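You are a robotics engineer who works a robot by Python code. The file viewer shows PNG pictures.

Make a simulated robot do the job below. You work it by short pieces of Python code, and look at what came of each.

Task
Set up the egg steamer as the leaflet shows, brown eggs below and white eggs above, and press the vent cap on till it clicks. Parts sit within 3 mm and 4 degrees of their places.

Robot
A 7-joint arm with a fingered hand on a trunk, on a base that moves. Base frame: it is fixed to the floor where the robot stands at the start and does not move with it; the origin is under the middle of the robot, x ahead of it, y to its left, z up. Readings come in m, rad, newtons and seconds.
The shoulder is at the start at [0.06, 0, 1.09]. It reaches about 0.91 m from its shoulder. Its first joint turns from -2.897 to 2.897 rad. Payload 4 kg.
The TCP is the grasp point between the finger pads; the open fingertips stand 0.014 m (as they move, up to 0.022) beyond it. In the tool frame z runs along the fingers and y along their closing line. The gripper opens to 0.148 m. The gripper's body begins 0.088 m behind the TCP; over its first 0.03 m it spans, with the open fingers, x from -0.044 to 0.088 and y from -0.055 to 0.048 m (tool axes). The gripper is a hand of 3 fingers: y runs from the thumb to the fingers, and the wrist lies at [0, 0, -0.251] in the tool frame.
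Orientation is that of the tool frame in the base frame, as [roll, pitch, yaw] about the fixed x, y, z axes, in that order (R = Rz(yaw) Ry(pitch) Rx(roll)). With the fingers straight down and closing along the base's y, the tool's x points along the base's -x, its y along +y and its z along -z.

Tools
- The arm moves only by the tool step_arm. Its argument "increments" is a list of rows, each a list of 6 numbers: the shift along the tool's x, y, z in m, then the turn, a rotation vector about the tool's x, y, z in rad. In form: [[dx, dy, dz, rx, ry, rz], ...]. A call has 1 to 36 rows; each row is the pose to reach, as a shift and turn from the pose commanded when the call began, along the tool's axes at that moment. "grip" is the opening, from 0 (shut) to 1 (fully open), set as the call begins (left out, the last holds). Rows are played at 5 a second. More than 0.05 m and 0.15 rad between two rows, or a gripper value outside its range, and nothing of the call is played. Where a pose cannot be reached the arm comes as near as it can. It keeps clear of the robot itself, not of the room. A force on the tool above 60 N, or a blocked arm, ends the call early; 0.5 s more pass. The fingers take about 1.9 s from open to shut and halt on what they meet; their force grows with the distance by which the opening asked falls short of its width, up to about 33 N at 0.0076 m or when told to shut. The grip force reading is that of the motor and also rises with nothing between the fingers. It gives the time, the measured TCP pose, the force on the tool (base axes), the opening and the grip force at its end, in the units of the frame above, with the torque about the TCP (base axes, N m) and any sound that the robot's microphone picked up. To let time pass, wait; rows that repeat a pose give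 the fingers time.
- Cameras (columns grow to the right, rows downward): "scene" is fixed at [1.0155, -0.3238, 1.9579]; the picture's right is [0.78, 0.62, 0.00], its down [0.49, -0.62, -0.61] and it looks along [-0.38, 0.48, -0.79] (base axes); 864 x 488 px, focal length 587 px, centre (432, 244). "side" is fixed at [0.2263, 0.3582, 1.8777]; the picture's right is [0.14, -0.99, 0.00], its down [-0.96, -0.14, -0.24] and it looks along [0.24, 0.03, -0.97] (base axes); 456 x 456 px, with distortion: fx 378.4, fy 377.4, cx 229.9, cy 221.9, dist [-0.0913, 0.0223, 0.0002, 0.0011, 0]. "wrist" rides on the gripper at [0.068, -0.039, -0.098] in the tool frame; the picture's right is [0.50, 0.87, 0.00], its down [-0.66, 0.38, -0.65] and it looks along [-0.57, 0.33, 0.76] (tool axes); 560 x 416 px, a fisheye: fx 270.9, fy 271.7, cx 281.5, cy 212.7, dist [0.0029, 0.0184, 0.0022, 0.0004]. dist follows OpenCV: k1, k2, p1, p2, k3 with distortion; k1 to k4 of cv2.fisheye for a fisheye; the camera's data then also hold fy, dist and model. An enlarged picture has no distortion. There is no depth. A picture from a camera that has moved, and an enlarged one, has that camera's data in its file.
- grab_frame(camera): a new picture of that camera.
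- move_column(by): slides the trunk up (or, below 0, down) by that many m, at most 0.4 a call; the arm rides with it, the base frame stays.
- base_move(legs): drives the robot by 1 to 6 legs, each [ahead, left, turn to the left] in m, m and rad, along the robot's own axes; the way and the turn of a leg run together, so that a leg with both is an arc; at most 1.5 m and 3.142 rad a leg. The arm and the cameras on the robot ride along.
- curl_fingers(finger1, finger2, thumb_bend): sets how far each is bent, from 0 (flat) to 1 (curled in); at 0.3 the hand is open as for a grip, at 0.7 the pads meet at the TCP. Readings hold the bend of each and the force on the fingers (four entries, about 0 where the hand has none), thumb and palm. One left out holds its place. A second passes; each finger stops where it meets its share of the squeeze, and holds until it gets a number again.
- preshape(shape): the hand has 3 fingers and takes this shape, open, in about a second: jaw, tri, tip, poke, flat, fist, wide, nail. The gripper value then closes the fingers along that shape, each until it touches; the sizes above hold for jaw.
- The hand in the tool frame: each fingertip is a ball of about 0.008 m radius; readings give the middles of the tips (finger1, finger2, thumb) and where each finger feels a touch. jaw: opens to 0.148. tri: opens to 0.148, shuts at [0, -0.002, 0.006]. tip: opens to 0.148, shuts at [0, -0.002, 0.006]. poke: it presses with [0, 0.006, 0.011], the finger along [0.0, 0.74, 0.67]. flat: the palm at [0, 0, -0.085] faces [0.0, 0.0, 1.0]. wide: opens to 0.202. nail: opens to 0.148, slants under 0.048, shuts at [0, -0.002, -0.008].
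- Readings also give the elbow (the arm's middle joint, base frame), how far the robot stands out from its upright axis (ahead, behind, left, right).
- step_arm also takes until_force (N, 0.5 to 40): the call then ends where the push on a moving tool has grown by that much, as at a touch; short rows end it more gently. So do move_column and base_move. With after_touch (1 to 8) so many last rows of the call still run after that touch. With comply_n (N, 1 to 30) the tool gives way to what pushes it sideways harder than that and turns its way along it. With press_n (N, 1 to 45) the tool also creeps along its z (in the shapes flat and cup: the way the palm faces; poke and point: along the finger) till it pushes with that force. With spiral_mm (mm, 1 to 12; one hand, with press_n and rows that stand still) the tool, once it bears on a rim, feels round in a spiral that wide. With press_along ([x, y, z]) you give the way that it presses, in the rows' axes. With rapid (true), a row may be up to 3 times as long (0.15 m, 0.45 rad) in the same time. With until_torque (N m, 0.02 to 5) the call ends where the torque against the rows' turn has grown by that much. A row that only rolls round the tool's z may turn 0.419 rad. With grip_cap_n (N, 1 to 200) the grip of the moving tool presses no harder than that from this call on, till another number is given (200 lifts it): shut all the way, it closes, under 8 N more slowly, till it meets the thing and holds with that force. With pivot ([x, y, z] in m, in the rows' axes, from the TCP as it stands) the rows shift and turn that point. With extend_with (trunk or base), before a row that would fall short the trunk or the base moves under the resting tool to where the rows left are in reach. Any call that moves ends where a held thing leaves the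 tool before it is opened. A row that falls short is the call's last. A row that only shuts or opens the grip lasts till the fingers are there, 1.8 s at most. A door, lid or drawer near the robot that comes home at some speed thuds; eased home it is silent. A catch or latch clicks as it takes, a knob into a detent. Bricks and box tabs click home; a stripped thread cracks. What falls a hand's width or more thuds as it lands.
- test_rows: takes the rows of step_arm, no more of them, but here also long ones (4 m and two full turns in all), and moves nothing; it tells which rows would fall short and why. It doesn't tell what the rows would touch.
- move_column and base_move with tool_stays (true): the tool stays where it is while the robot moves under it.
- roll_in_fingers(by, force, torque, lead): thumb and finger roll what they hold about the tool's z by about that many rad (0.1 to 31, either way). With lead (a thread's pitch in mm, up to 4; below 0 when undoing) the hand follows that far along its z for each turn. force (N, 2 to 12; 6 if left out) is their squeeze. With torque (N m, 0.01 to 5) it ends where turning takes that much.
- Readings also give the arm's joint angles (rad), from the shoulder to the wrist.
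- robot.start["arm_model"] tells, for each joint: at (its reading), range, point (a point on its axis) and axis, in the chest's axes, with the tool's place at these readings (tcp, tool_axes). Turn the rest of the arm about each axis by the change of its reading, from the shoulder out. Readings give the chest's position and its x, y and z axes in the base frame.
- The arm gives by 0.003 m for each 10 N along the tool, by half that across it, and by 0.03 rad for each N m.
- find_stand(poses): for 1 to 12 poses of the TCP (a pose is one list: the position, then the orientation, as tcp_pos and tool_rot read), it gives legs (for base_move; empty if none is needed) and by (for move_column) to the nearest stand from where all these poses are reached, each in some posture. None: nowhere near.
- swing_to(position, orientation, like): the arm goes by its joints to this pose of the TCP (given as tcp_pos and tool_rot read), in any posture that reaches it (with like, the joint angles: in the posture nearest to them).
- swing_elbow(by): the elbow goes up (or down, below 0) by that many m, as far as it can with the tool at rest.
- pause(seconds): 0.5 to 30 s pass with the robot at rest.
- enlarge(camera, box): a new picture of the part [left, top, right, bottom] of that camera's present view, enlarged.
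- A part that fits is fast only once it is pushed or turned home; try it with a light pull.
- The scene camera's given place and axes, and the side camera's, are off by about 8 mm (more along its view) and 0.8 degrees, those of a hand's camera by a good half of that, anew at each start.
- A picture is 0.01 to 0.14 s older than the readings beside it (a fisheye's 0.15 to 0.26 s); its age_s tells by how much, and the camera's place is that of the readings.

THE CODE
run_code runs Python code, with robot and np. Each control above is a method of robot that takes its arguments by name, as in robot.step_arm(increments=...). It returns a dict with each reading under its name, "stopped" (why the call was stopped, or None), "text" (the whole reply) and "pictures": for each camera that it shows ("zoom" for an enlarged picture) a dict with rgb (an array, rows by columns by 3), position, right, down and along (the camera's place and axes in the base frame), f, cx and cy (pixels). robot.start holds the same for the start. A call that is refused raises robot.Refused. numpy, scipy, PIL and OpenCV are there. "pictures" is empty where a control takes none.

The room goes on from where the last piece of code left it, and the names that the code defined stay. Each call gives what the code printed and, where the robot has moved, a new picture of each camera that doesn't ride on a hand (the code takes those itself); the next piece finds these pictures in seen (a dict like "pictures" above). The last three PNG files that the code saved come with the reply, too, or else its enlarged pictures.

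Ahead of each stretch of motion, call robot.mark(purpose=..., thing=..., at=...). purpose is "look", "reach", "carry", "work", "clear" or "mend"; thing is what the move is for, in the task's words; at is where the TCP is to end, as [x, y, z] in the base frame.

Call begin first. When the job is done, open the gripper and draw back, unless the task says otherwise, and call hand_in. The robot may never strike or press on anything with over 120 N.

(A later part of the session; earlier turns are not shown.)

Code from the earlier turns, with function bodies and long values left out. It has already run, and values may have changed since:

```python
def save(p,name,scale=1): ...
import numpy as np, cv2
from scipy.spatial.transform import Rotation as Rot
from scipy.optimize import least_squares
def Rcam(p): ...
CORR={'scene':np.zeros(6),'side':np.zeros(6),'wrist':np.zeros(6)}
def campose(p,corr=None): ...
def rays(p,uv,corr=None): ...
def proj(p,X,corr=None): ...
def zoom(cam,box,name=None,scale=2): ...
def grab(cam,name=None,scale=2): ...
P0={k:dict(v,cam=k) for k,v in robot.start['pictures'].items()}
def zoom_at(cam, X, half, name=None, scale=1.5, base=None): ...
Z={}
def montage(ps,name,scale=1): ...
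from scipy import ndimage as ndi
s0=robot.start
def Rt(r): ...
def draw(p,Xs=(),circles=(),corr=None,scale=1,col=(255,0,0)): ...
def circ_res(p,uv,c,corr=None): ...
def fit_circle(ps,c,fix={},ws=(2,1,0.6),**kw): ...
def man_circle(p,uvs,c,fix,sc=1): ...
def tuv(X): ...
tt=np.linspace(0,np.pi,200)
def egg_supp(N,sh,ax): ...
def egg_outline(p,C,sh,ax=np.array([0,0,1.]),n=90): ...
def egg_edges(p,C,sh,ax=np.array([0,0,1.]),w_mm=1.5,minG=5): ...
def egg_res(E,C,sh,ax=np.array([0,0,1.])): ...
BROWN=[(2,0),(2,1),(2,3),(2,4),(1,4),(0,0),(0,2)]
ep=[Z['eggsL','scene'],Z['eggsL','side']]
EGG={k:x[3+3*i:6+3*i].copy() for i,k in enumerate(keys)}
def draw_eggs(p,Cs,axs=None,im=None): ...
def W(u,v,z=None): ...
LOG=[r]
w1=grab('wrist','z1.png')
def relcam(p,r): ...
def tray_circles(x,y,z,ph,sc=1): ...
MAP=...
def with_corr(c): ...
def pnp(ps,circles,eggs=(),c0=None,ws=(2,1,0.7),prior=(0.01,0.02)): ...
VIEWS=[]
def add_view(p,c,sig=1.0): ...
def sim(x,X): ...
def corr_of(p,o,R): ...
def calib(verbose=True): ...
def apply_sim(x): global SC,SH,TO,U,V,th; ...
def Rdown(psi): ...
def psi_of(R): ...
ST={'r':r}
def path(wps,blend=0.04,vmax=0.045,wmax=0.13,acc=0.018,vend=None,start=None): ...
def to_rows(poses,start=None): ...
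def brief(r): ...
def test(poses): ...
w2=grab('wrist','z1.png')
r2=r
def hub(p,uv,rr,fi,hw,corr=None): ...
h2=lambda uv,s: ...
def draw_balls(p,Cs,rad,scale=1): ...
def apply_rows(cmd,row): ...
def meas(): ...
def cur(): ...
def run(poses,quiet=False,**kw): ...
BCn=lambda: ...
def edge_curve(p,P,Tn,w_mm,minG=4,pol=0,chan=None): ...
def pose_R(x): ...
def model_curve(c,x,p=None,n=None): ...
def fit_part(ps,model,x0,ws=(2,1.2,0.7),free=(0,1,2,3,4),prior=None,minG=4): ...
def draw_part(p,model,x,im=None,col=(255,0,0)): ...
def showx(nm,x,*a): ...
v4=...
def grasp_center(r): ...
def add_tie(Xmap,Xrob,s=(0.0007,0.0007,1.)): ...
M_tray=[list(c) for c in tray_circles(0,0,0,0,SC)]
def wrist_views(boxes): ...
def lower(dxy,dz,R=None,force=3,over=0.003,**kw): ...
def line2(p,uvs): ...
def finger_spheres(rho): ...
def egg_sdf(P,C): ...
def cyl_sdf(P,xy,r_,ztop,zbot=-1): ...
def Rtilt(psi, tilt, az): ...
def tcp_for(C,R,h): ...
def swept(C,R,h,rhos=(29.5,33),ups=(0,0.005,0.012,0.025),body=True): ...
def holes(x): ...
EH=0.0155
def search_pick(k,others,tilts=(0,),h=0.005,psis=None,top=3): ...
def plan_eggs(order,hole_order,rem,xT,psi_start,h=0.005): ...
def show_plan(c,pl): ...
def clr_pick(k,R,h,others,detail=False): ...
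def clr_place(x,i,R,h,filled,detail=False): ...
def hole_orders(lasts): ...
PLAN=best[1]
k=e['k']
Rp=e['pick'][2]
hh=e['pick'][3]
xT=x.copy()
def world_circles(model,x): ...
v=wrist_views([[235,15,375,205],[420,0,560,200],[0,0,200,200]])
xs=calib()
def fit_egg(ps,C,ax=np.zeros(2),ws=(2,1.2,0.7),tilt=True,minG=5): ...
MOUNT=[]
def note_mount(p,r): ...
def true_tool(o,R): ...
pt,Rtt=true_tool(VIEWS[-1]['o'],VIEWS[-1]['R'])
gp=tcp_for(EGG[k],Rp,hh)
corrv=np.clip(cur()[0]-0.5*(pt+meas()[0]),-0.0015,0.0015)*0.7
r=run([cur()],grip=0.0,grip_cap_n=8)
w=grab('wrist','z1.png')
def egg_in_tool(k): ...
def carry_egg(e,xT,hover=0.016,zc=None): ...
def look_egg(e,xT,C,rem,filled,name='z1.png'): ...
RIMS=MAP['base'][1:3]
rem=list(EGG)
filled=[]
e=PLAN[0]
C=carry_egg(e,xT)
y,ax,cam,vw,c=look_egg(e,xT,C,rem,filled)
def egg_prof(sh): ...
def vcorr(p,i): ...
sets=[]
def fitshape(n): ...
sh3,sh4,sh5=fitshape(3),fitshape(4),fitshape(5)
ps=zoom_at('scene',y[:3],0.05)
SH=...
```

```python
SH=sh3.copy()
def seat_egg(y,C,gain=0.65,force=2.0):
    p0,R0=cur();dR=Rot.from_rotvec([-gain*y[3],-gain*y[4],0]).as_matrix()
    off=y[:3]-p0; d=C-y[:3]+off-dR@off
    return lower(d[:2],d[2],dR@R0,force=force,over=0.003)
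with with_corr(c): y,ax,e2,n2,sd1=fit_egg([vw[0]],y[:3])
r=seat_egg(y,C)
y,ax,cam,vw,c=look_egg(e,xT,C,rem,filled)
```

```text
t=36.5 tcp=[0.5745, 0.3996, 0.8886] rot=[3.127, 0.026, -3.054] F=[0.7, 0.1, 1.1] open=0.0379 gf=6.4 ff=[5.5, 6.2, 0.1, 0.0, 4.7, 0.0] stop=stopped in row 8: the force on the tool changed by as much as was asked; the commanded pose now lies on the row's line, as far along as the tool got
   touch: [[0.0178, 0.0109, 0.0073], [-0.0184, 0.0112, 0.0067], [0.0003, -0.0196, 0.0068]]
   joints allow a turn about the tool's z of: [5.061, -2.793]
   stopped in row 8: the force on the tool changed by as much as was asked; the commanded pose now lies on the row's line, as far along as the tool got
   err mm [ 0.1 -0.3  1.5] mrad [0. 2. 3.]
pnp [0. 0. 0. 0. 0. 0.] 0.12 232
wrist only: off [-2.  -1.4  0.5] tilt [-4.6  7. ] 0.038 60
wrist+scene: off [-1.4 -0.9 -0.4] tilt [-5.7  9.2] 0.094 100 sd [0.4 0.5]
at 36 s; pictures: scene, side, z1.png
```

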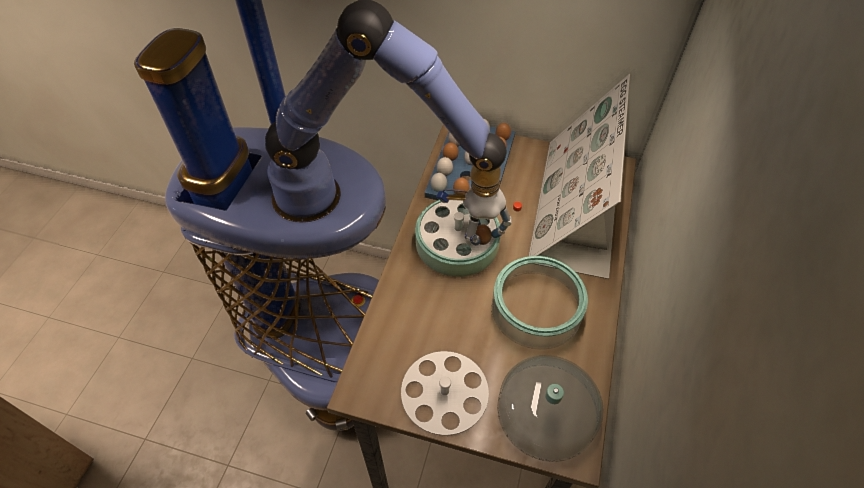

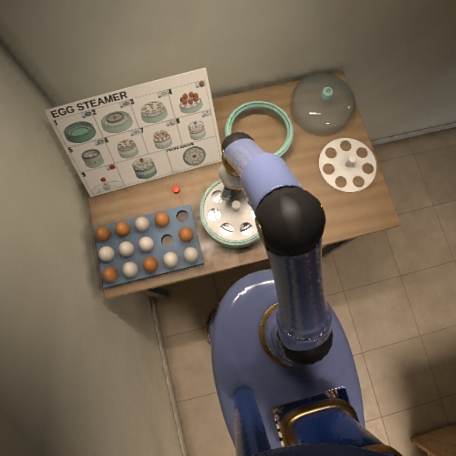

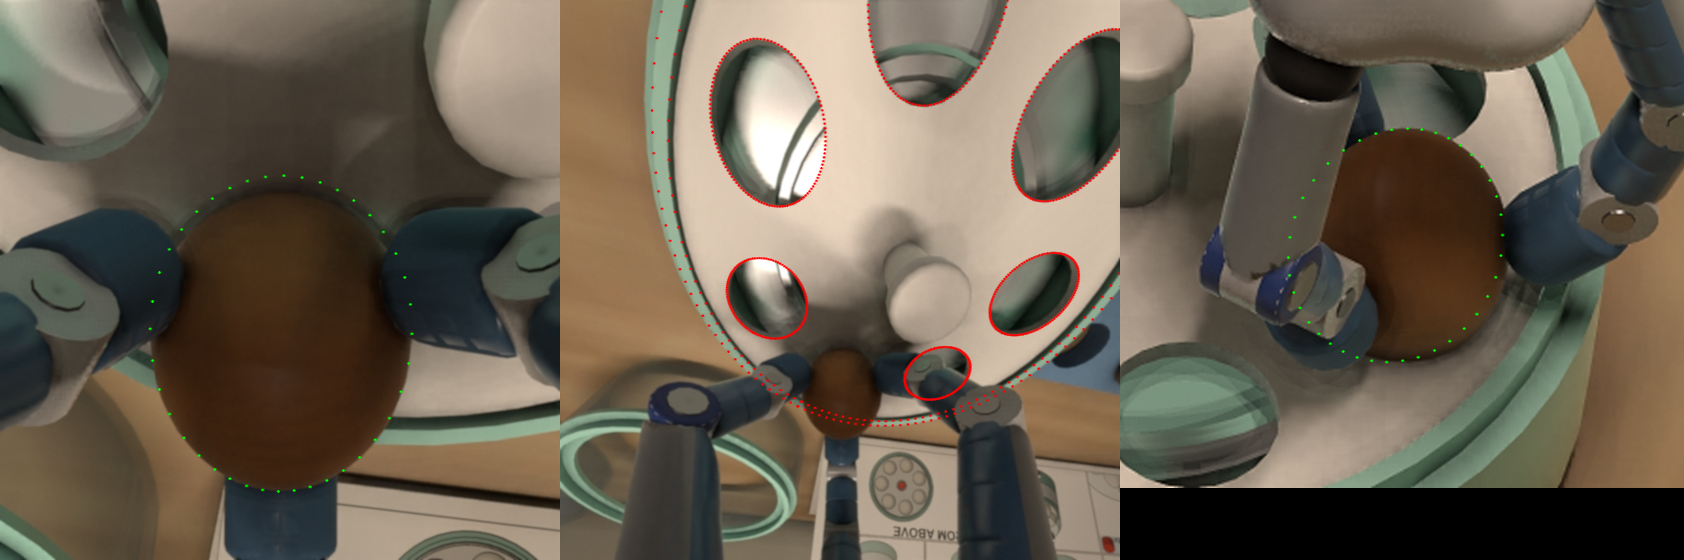

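```python
def chroma(p):
    im=cv2.GaussianBlur(p['rgb'].astype(np.float32),(0,0),0.8);s=im.sum(2)+10
    g=((im[...,0]-im[...,2])/s*400+60).clip(0,255)
    return dict({k:v for k,v in p.items() if k!='_b'},rgb=np.repeat(g[...,None],3,2))
p,R=meas();C0=p+R@np.array([0,0,0.0105]);ps=zoom_at('scene',C0,0.05)
with with_corr(c):
    y1,ax1,e2,n2,sd1=fit_egg([chroma(vw[0])],C0,ws=(1.5,1,0.6));print(((y1[:3]-C)*1000).round(1),np.degrees(y1[3:]).round(1),e2,n2)
    y2,ax2,e2,n2,sd1=fit_egg([chroma(vw[0]),chroma(ps)],y1[:3],y1[3:],ws=(1,0.6));print(((y2[:3]-C)*1000).round(1),np.degrees(y2[3:]).round(1),e2,n2)
    hc=world_circles(M_tray[1:],xT)[0]
    b=lambda p:dict(p,rgb=(255*(p['rgb']/255.)**0.6).astype(np.uint8))
    montage([draw_eggs(vw[0],[y1[:3]],[ax1],draw(b(vw[0]),circles=[hc])),draw_eggs(ps,[y2[:3]],[ax2],draw(b(ps),circles=[hc]))[:,150:714]],'z1.png',1.7)
    print((true_tool(*campose(vw[0]))[0]-cur()[0])*1000)
```

```text
[ 0.5  0.3 -1.4] [-1.6  2.8] 0.066 80
[-0.1 -0.1 -0.7] [0.8 0.1] 0.091 132
[-0.08123898 -0.5297317   0.46159086]
at 36 s; pictures: z1.png
```

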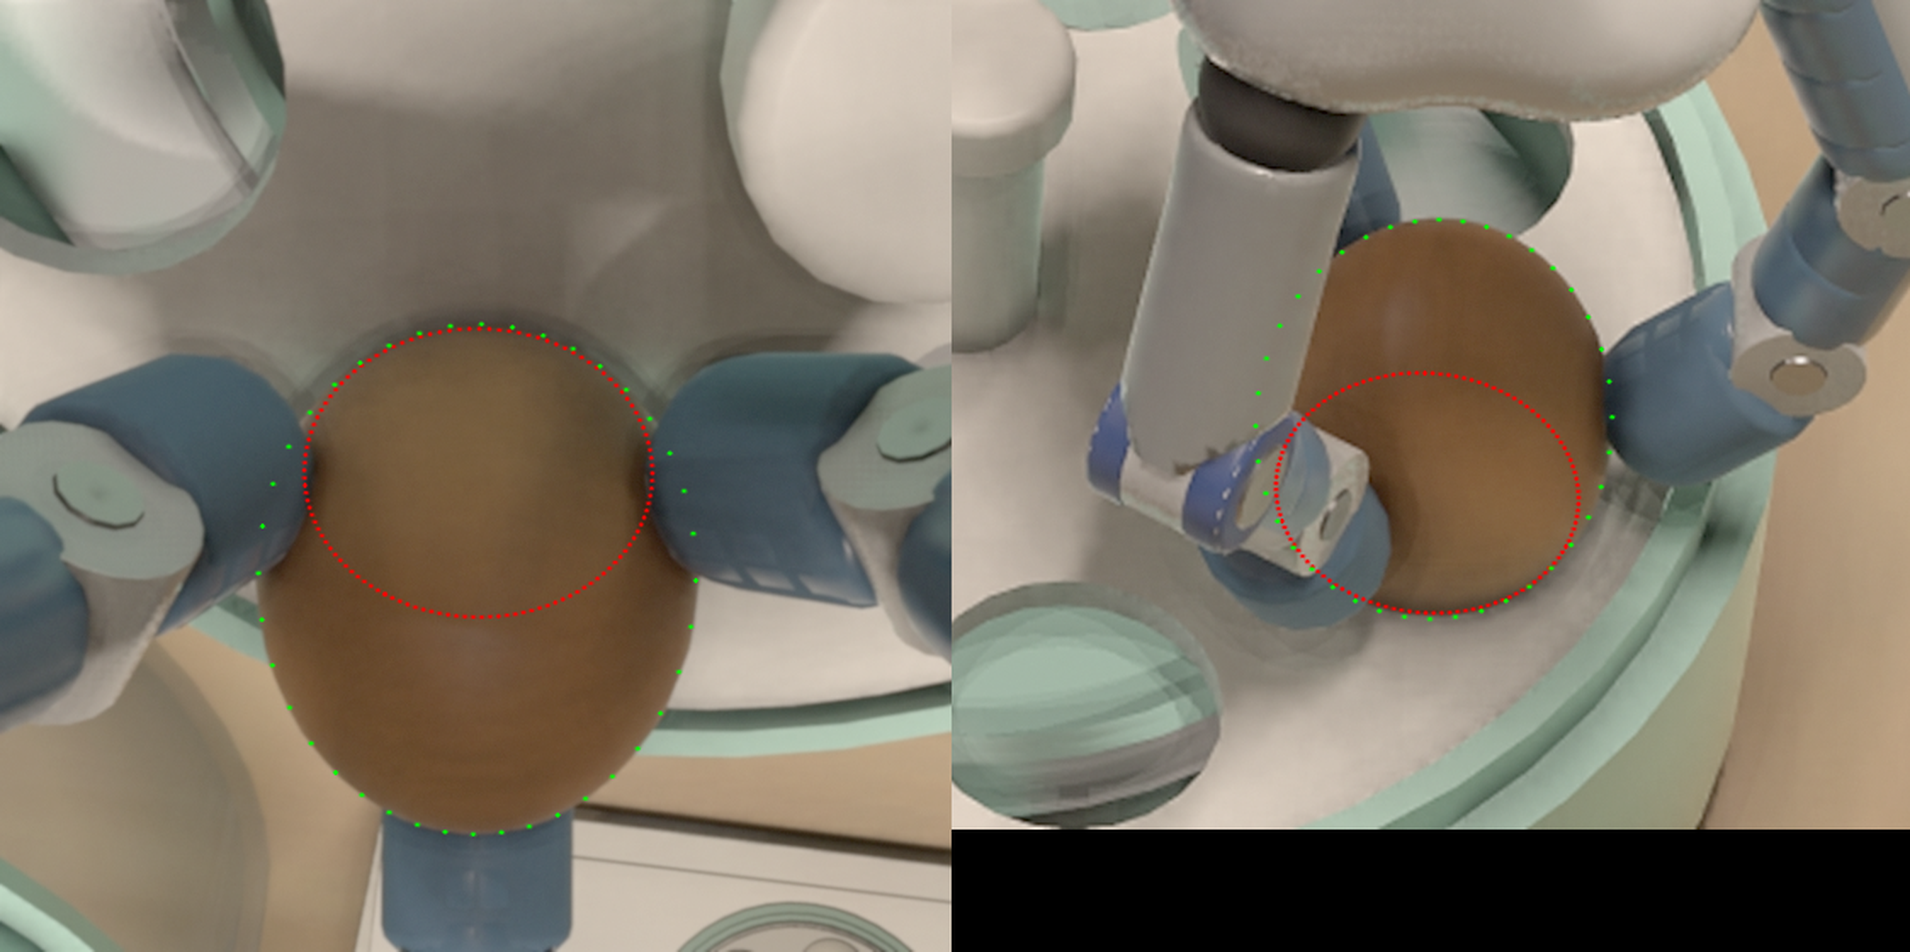

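```python
def goto_egg(e,xT,hover=0.0,grip=0.345,zc=None):
    k=e['k'];Rp=e['pick'][2];gp=tcp_for(EGG[k],Rp,e['pick'][3])+BIAS
    robot.mark(purpose='reach',thing=('brown' if k in BROWN else 'white')+' egg',at=list(map(float,gp)))
    p0,R0=cur();zc=zc or xT[2]+0.046+0.015+0.028
    pl=[(p0,R0)]+path([(np.r_[p0[:2],zc],None),(np.r_[gp[:2],min(zc,0.96)],Rp),(gp+[0,0,hover],None)],blend=[0.025,0.04],vmax=0.042,acc=0.016)
    return run(pl,grip=grip)
def check_eggs(xT,filled,brown=True,name='z2.png',cams=('scene','side')):
    ps=[zoom_at(cm,xT[:3]+[0,0,0.02],0.105) for cm in cams];ims=[p['rgb'].copy() for p in ps];out={}
    for j in filled:
        C=holes(xT)[j]+[0,0,EH]
        y,ax,e2,n2,sd=fit_egg([chroma(p) if brown else p for p in ps],C,ws=(1.5,1,0.6))
        print('hole',j,'off',((y[:3]-C)*1000).round(1),'tilt',np.degrees(y[3:]).round(1),e2,n2,'sd',np.degrees(sd[3:]).round(1));out[j]=y
        ims=[draw_eggs(p,[y[:3]],[ax],im) for p,im in zip(ps,ims)]
    if name: montage(ims,name,1.4)
    return out
BIAS=np.array([0.0004,0.0006,0.0004])
filled.append(e['hole']);e=PLAN[1]
r=goto_egg(e,xT)
w=grab('wrist','z1.png');note_mount(w,r)
check_eggs(xT,filled);
```

```text
t=40.1 tcp=[0.4246, 0.5178, 0.8491] rot=[-3.142, -0.004, -3.11] F=[0.1, 0.0, 0.3] open=0.0517 gf=0.1 ff=[0.0, 0.0, 0.0, 0.1, 0.0, 0.0] stop=None
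   joints allow a turn about the tool's z of: [4.538, -3.316]
   err mm [-1.1 -0.3  0.8] mrad [ 0.  4. -1.]
hole 0 off [-0.3 -0.3 -0. ] tilt [ 2.9 -0.5] 0.152 185 sd [0.4 0.4]
at 40 s; pictures: scene, side, z1.png, z2.png
```

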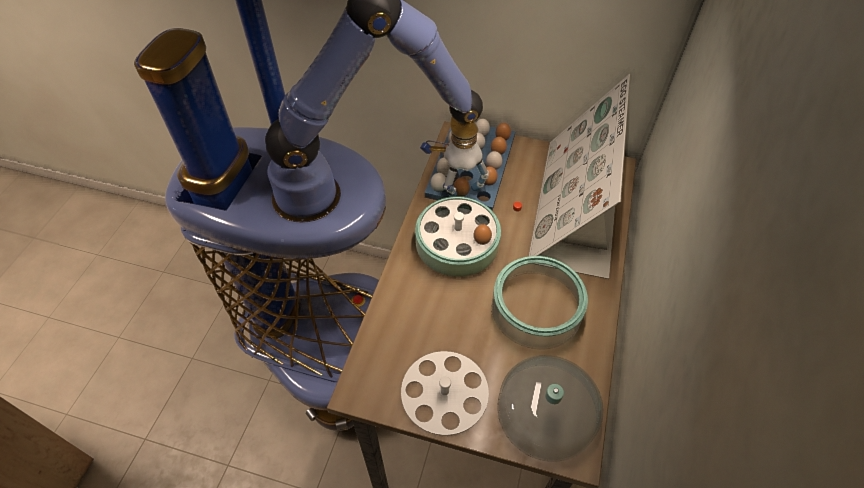

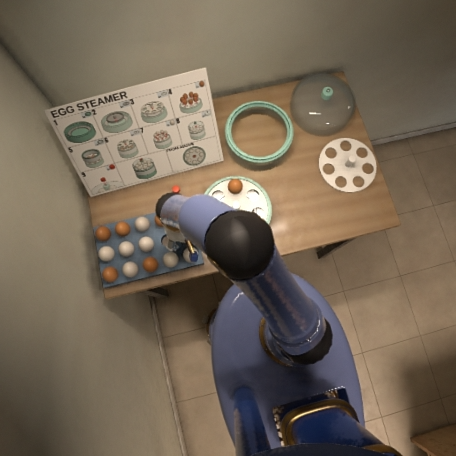

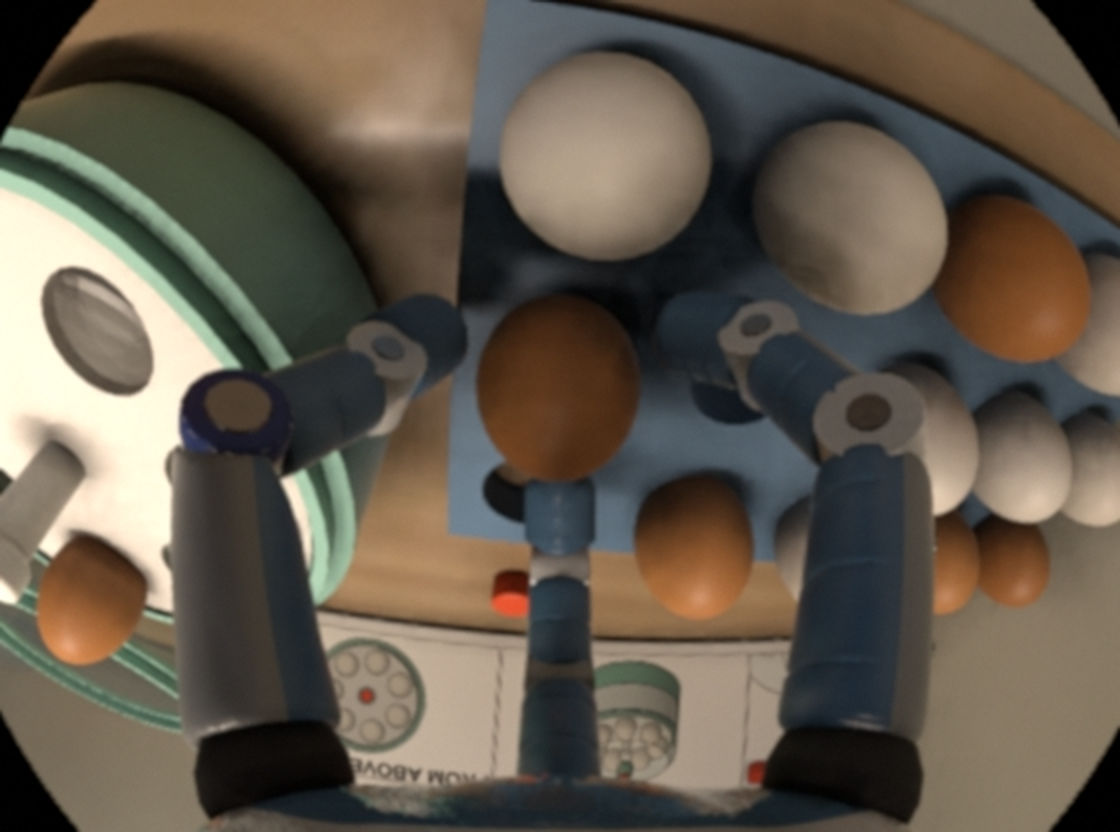

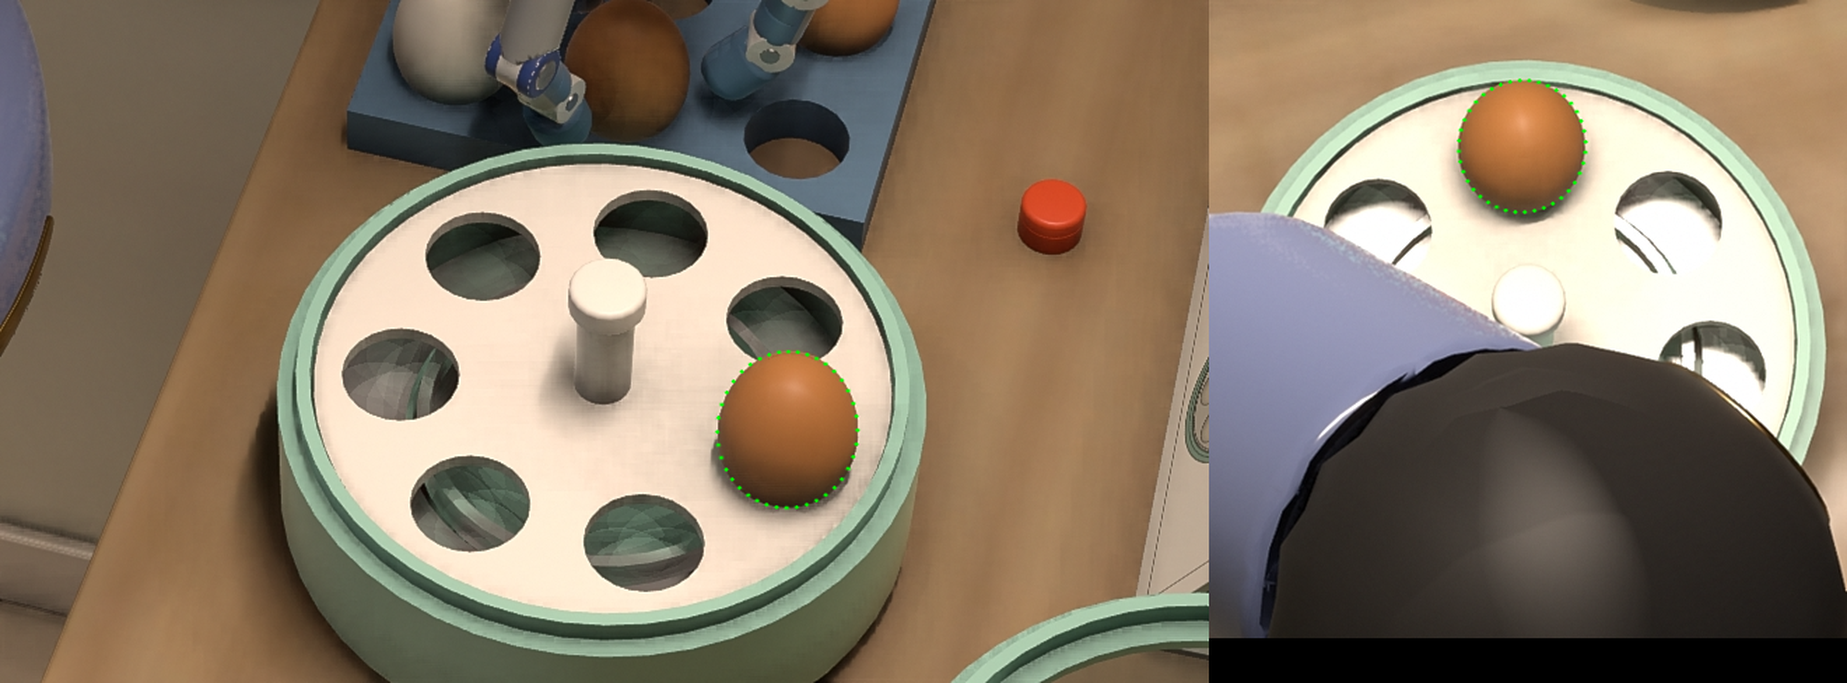

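```python
def egg_edges2(p,C,ax,w_mm,zmin=None,minG=5,mask=None,n=120):
    P,N=egg_outline(p,C,SH,ax,n);keep=np.ones(len(P),bool)
    if zmin is not None: keep&=P[:,2]>zmin
    if mask is not None: keep&=mask(p,P)
    P,N=P[keep],N[keep];o,Rc=campose(p)
    if len(P)<4: return o,np.zeros((0,3))
    uv=proj(p,P);nn=proj(p,P+1e-4*N)-uv;nn/=np.linalg.norm(nn,axis=1)[:,None]
    w=max(2.,w_mm*1e-3*p['f']/np.linalg.norm(C-o));s=np.arange(-w-1,w+1.01,0.25)
    if '_b' not in p: p['_b']=cv2.GaussianBlur(p['rgb'].astype(np.float32),(0,0),0.7)
    im=p['_b'];Q=uv[:,None,:]+s[None,:,None]*nn[:,None,:]
    Vv=np.stack([ndi.map_coordinates(im[...,k],[Q[...,1],Q[...,0]],order=1,mode='nearest') for k in range(3)],-1)
    g=np.linalg.norm((Vv[:,8:]-Vv[:,:-8])/2,axis=2);ss=s[4:-4];i=g.argmax(1);H,W_=im.shape[:2]
    ok=(i>0)&(i<len(ss)-1)&(g.max(1)>minG)&(uv[:,0]>w+2)&(uv[:,0]<W_-w-2)&(uv[:,1]>w+2)&(uv[:,1]<H-w-2)
    if ok.sum()<4: return o,np.zeros((0,3))
    o,d=rays(p,(uv+ss[i][:,None]*nn)[ok]);N=N[ok];N=N-(N*d).sum(1)[:,None]*d;N/=np.linalg.norm(N,axis=1)[:,None]
    return o,N
AXf=lambda t:Rot.from_rotvec([t[0],t[1],0]).as_matrix()[:,2]
def seated_tilt(ps,H,eh=None,mask=None,minG=3,t0=(0,0)):
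    eh=eh or EH;y=np.r_[t0,np.zeros(3+len(ps))]
    CC=lambda y:H+[0,0,eh-0.006]+y[2:5]+0.006*AXf(y)
    for w_ in (1.5,1,0.6):
        E=[egg_edges2(p,CC(y),AXf(y),w_,H[2]+0.005,minG,mask) for p in ps]
        def f(y):
            out=[egg_res([e_],CC(y),SH,AXf(y))+y[5+j]*1000 for j,e_ in enumerate(E) if len(e_[1])]
            return np.concatenate(out+[y[2:5]/np.r_[.00015,.00015,.0005]*0.3,y[5:]/0.00015*0.3,y[:2]/0.2*0.1])
        s=least_squares(f,y,loss='soft_l1' if w_>1.2 else 'cauchy',f_scale=0.15,x_scale=[.03]*2+[.001]*(3+len(ps)));y=s.x
    return np.degrees(y[:2]).round(1),(y[2:]*1000).round(2),[len(e_[1]) for e_ in E],round(float(np.median(np.abs(s.fun))),3),CC(y),AXf(y)
H0=holes(xT)[0]
ps=zoom_at('scene',H0+[0,0,0.02],0.04);pd=zoom_at('side',H0+[0,0,0.02],0.04)
pw=zoom('wrist',[5,255,95,345]);pw2=zoom('wrist',[0,30,200,330]);pw3=zoom('wrist',[230,10,560,320])
c,e1,n1=pnp([pw2,pw3],world_circles(M_tray[1:],xT)[1:]+MAP['base'][1:],[EGG[q] for q in [(0,4),(0,3),(0,2),(2,3),(1,4)]],ws=(1.5,1,0.7),prior=(0.001,0.002));print(c*1000,e1,n1)
with with_corr(c):
    for nm,pp in [('scene',[ps]),('side',[pd]),('wrist',[pw]),('scene+side',[ps,pd]),('all',[ps,pd,pw])]:
        o=seated_tilt(pp,H0);print(nm,*o[:4])
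    montage([draw_eggs(p,[o[4]],[o[5]]) for p in (ps,pd,pw)],'z1.png')
    print((true_tool(*campose(pw))[0]-cur()[0])*1000)
    print('carton eggs, same method:')
    for q in [(2,3),(0,4),(0,3)]:
        print(q,*seated_tilt([zoom_at('scene',EGG[q],0.04),pw3],EGG[q]-[0,0,0.0164],0.0164)[:4])
add_view(pw,c)
```

```text
[ 2.11734044 -1.53882471 -4.99463837 -0.58934779  2.07197771 -5.52147965] 0.1903438406410246 970
scene [-0.2 -0.6] [ 0.01 -0.   -0.89  0.12] [75] 0.045
side [0.5 1. ] [-0.01 -0.05 -1.85  0.09] [83] 0.05
wrist [ 0.2 -1. ] [-0.01 -0.02 -0.2   0.03] [70] 0.041
scene+side [-0.8 -0.7] [ 0.   -0.17 -1.02  0.16  0.08] [73, 88] 0.058
all [0.6 0.6] [-0.15 -0.01 -0.5   0.07 -0.01  0.17] [75, 89, 66] 0.069
[-1.28136771 -1.40871661  0.02493409]
carton eggs, same method:
(2, 3) [ 1.6 -1.1] [ 0.45  0.49  0.22 -0.25 -0.1 ] [58, 77] 0.097
(0, 4) [-0.1  0.9] [-0.05  0.09 -0.24  0.07  0.12] [62, 111] 0.067
(0, 3) [-1.   0.3] [-0.01 -0.01 -0.58  0.1   0.19] [39, 93] 0.066
at 40 s; pictures: z1.png
```

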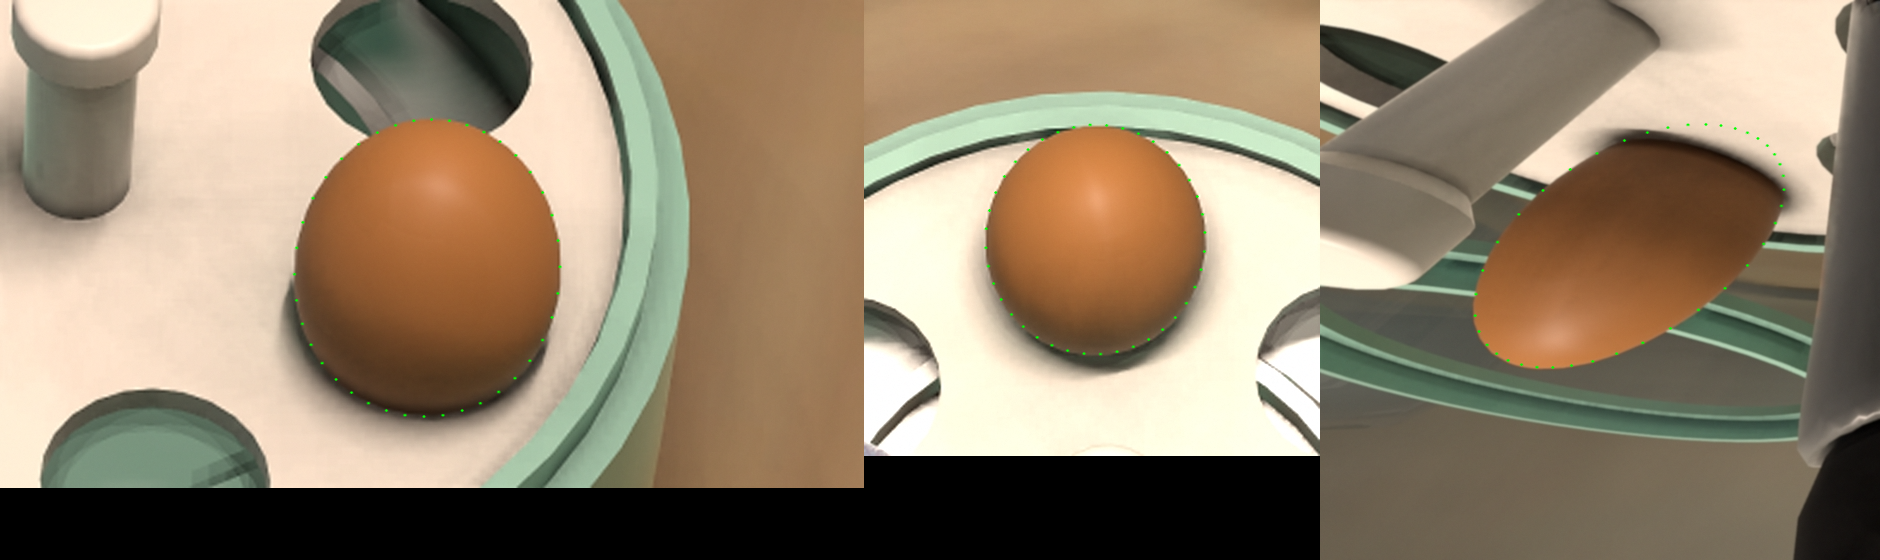

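```python
EH=0.0148
def close_egg():
    r=run([cur()],grip=0.0,grip_cap_n=8,quiet=True);print('closed',r['opening'],r['finger forces'],(grasp_center(r)[1]*1000).round(1),r['stopped'])
    assert 0.033<r['opening']<0.046 and min(r['finger forces'][0],r['finger forces'][1],r['finger forces'][4])>1.0
def look_egg(e,xT,C,rem,filled,name='z1.png'):
    p,R=meas();C0=p+R@np.array([0,0,e['place'][3]+0.0055])
    vw=wrist_views([[205,95,355,265],[90,0,470,260]]);note_mount(vw[0],ST['r'])
    circs=[c for j,c in enumerate(world_circles(M_tray[1:],xT)) if j not in filled and j!=e['hole']]
    c,e1,n1=pnp(vw[1:],circs+RIMS,[holes(xT)[j]+[0,0,EH] for j in filled],ws=(1.5,1,0.7),prior=(0.001,0.002))
    dc=c-CORR['wrist'];ps=zoom_at('scene',C0,0.05)
    with with_corr(c):
        y,ax,e2,n2,sd1=fit_egg([vw[0]],C0,minG=3)
        o,Rc=campose(vw[0])
        if name: montage([draw_eggs(vw[0],[y[:3]],[ax]),draw_eggs(vw[1],[holes(xT)[j]+[0,0,EH] for j in filled],im=draw(vw[1],circles=circs+RIMS)),draw_eggs(ps,[y[:3]],[ax])[:,150:714]],name)
    pt,Rtt=true_tool(o,Rc)
    print('pnp',(dc*1000).round(1),round(e1,2),n1,'true-cmd',((pt-cur()[0])*1000).round(1))
    print('egg off',((y[:3]-C)*1000).round(1),'tilt',np.degrees(y[3:]).round(1),e2,n2,'in tool',(Rtt.T@(y[:3]-pt)*1000).round(1),np.degrees(Rtt.T@(ax-[0,0,1])).round(1))
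    return y,ax,(o,Rc),vw,c
close_egg()
C=carry_egg(e,xT);rem.remove(e['k'])
y,ax,cam,vw,c=look_egg(e,xT,C,rem,filled)
```

```text
closed 0.037 [4.1, 5.6, 0.1, 0.1, 4.7, 0.0] [-0.5  0.9  6. ] None
t=43.7 tcp=[0.5418, 0.4431, 0.9057] rot=[-3.138, 0.0, 3.076] F=[-0.3, 0.4, -1.2] open=0.0363 gf=5.8 ff=[5.0, 5.6, 0.0, 0.1, 5.4, 0.0] stop=None
   touch: [[0.0178, 0.0092, 0.0076], [-0.0176, 0.011, 0.0081], [-0.0001, -0.0205, 0.0073]]
   joints allow a turn about the tool's z of: [4.712, -2.967]
   err mm [-0.8 -1.2  0.4] mrad [-4.  0.  7.]
pnp [-1.2  0.3 -1.8  6.4 -2.5 -0.3] 0.15 161 true-cmd [-0.  -1.6  0.7]
egg off [-0.2 -0.3 15.2] tilt [-1.3  1.9] 0.025 74 in tool [ 0.2  1.4 12. ] [-1.8  1.4  0. ]
at 44 s; pictures: scene, side, z1.png
```

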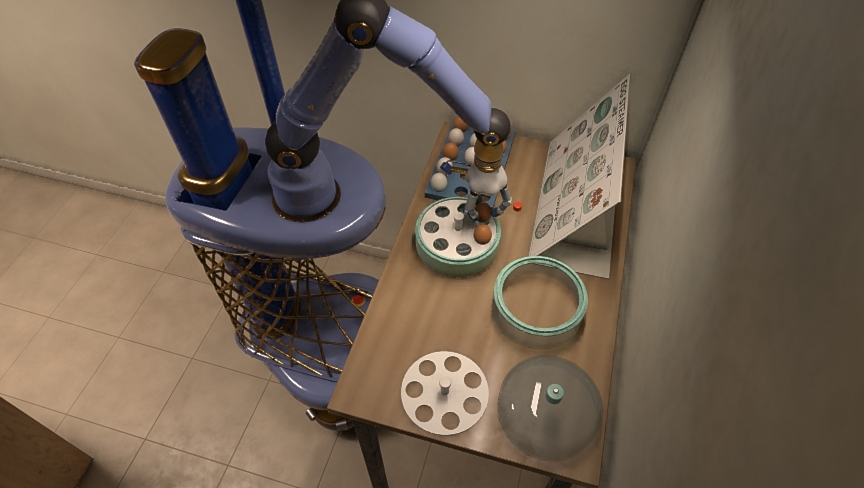

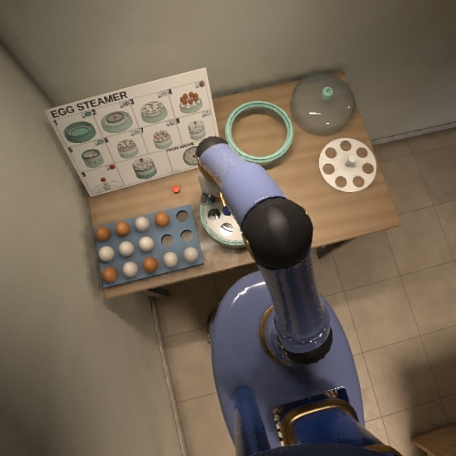

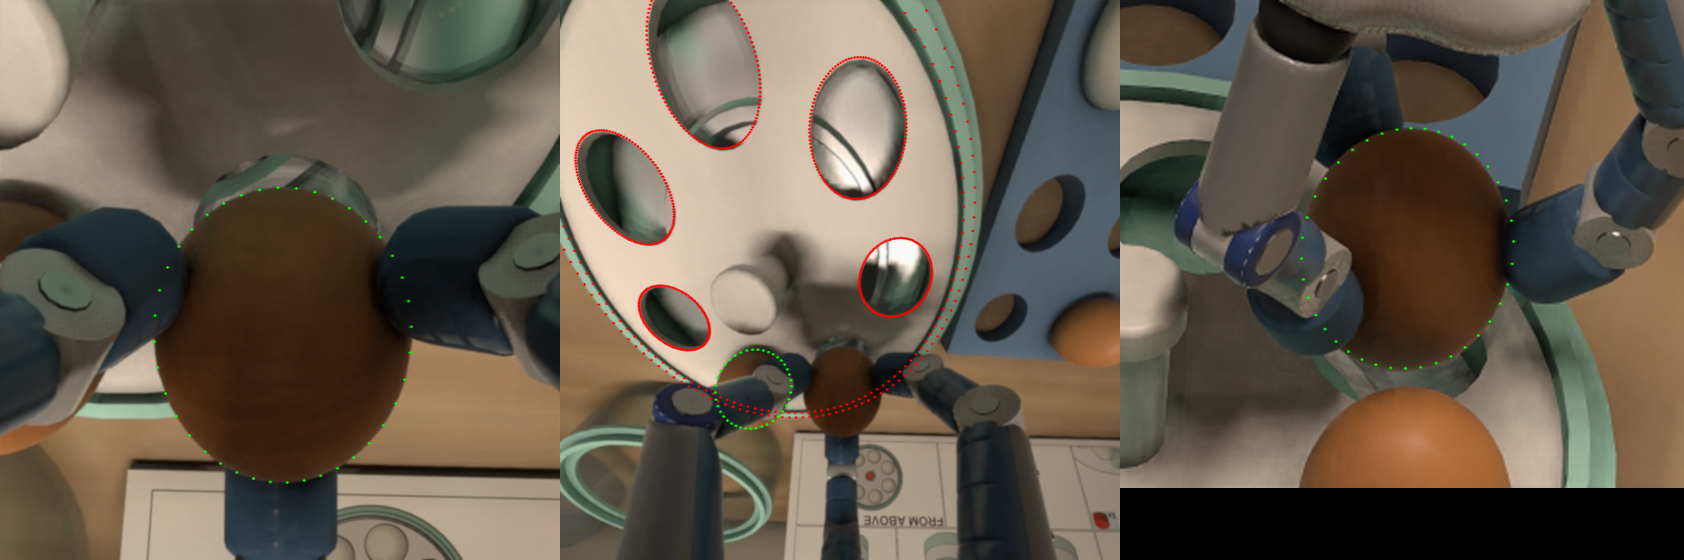

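```python
def tcp_for(C,R,h): return C+R@np.array([0.0002,-0.001,-h-0.0055])
BIAS=np.array([0.0006,0.0009,0.0])
def check_eggs(xT,filled,name='z2.png',side=()):
    p0=zoom_at('scene',xT[:3]+[0,0,0.02],0.105);im=p0['rgb'].copy();out={}
    for j in filled:
        H=holes(xT)[j];ps=[zoom_at('scene',H+[0,0,0.02],0.04)]+([zoom_at('side',H+[0,0,0.02],0.04)] if j in side else [])
        o=seated_tilt(ps,H);print('hole',j,'tilt',*o[:4]);out[j]=o;im=draw_eggs(p0,[o[4]],[o[5]],im)
    if name: save(im,name,1.4)
    return out
r=seat_egg(y,C,gain=0.4)
assert r['stopped'] and abs(meas()[0][2]-(C[2]+0.0105))<0.003
filled.append(e['hole']);e=PLAN[2]
r=goto_egg(e,xT)
w=grab('wrist','z1.png');note_mount(w,r)
check_eggs(xT,filled);
```

```text
t=45.7 tcp=[0.5418, 0.4441, 0.8906] rot=[3.136, 0.007, 3.072] F=[-0.4, -0.8, 2.5] open=0.0364 gf=6.8 ff=[5.6, 6.0, 0.1, 0.1, 6.2, 0.0] stop=stopped in row 7: the force on the tool changed by as much as was asked; the commanded pose now lies on the row's line, as far along as the tool got
   touch: [[0.018, 0.0094, 0.0063], [-0.0194, 0.0104, 0.0077], [-0.0002, -0.0193, 0.0066]]
   joints allow a turn about the tool's z of: [4.887, -2.967]
   stopped in row 7: the force on the tool changed by as much as was asked; the commanded pose now lies on the row's line, as far along as the tool got
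   err mm [-0.8 -0.4  3.5] mrad [-4.  6.  3.]
t=49.5 tcp=[0.4571, 0.5934, 0.8477] rot=[-3.137, -0.002, -2.483] F=[0.5, 0.1, 0.5] open=0.0502 gf=0.1 ff=[0.0, 0.1, 0.0, 0.0, 0.0, 0.0] stop=None
   joints allow a turn about the tool's z of: [5.061, -2.618]
   err mm [-1.9 -0.6 -0.4] mrad [-5. -1. -2.]
hole 0 tilt [-0.7 -0.8] [ 0.04  0.   -0.28  0.11] [74] 0.04
hole 1 tilt [-0.9 -0.9] [ 0.03  0.   -0.08  0.12] [75] 0.031
at 49 s; pictures: scene, side, z1.png, z2.png
```

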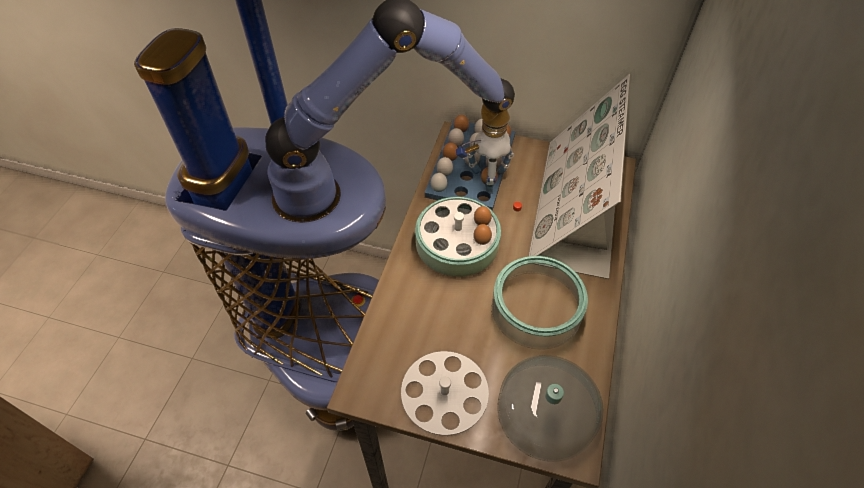

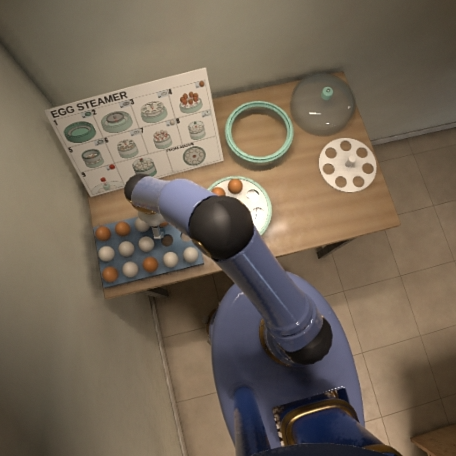

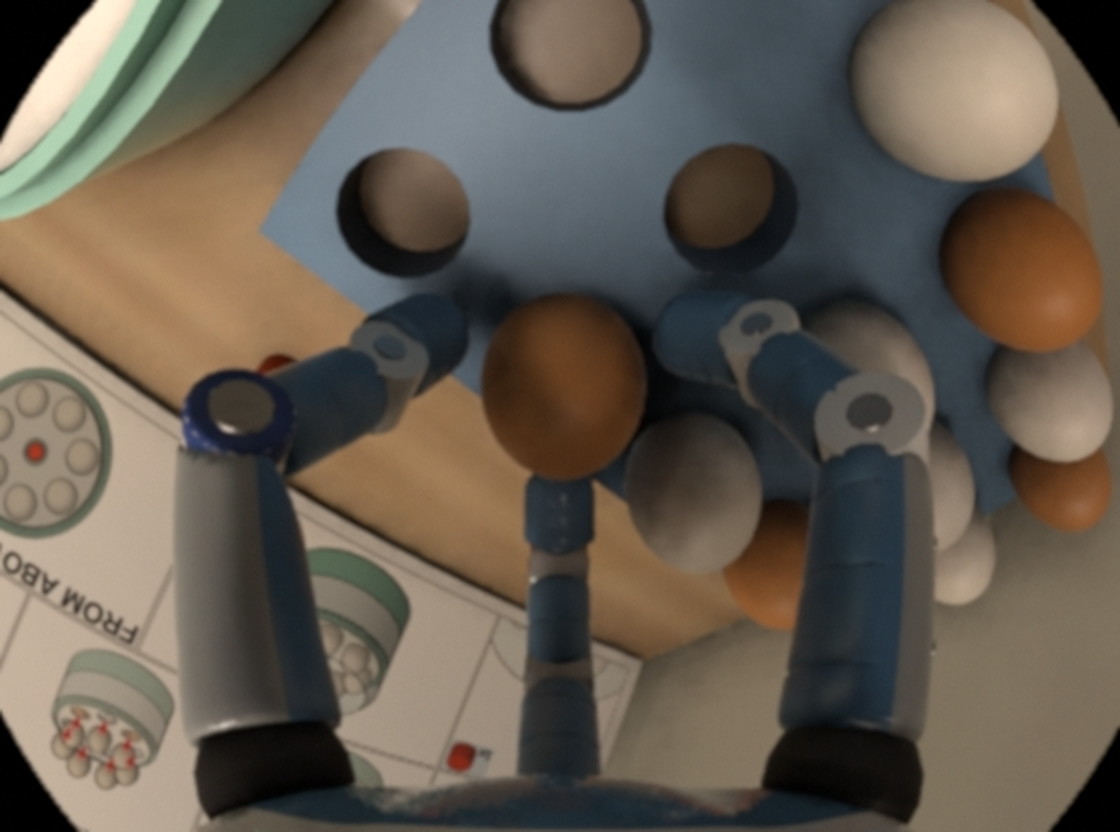

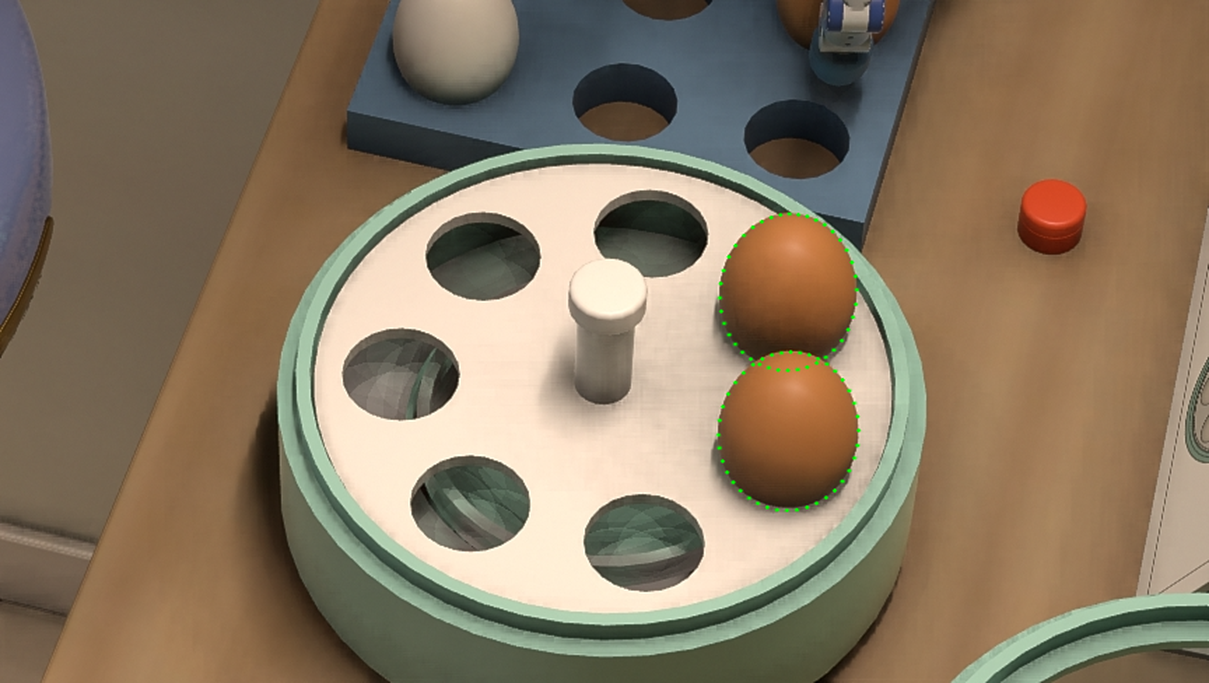

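```python
close_egg()
C=carry_egg(e,xT);rem.remove(e['k'])
y,ax,cam,vw,c=look_egg(e,xT,C,rem,filled)
add_view(vw[0],c,1.5)
```

```text
closed 0.039 [4.6, 5.5, 0.0, 0.0, 4.0, 0.0] [-1.   1.   5.7] None
t=53.8 tcp=[0.5615, 0.3472, 0.9054] rot=[3.141, -0.001, -1.695] F=[-0.6, -0.3, -0.1] open=0.037 gf=8.0 ff=[6.1, 7.2, 0.1, 0.1, 6.0, 0.0] stop=None
   touch: [[0.0166, 0.0108, 0.0076], [-0.0191, 0.0116, 0.0073], [0.0008, -0.0198, 0.007]]
   joints allow a turn about the tool's z of: [6.283, -1.396]
   err mm [ 0.   0.2 -0.1] mrad [-1.  1.  0.]
pnp [  8.3   0.5  -3.7   1.4 -38.5  -2.2] 0.42 185 true-cmd [-2.3 -5.7  3.4]
egg off [-2.4 -6.4 19.8] tilt [ 0.5 -0.7] 0.044 79 in tool [ 0.7  1.3 10.1] [ 0.6  0.6 -0. ]
at 54 s; pictures: scene, side, z1.png
```

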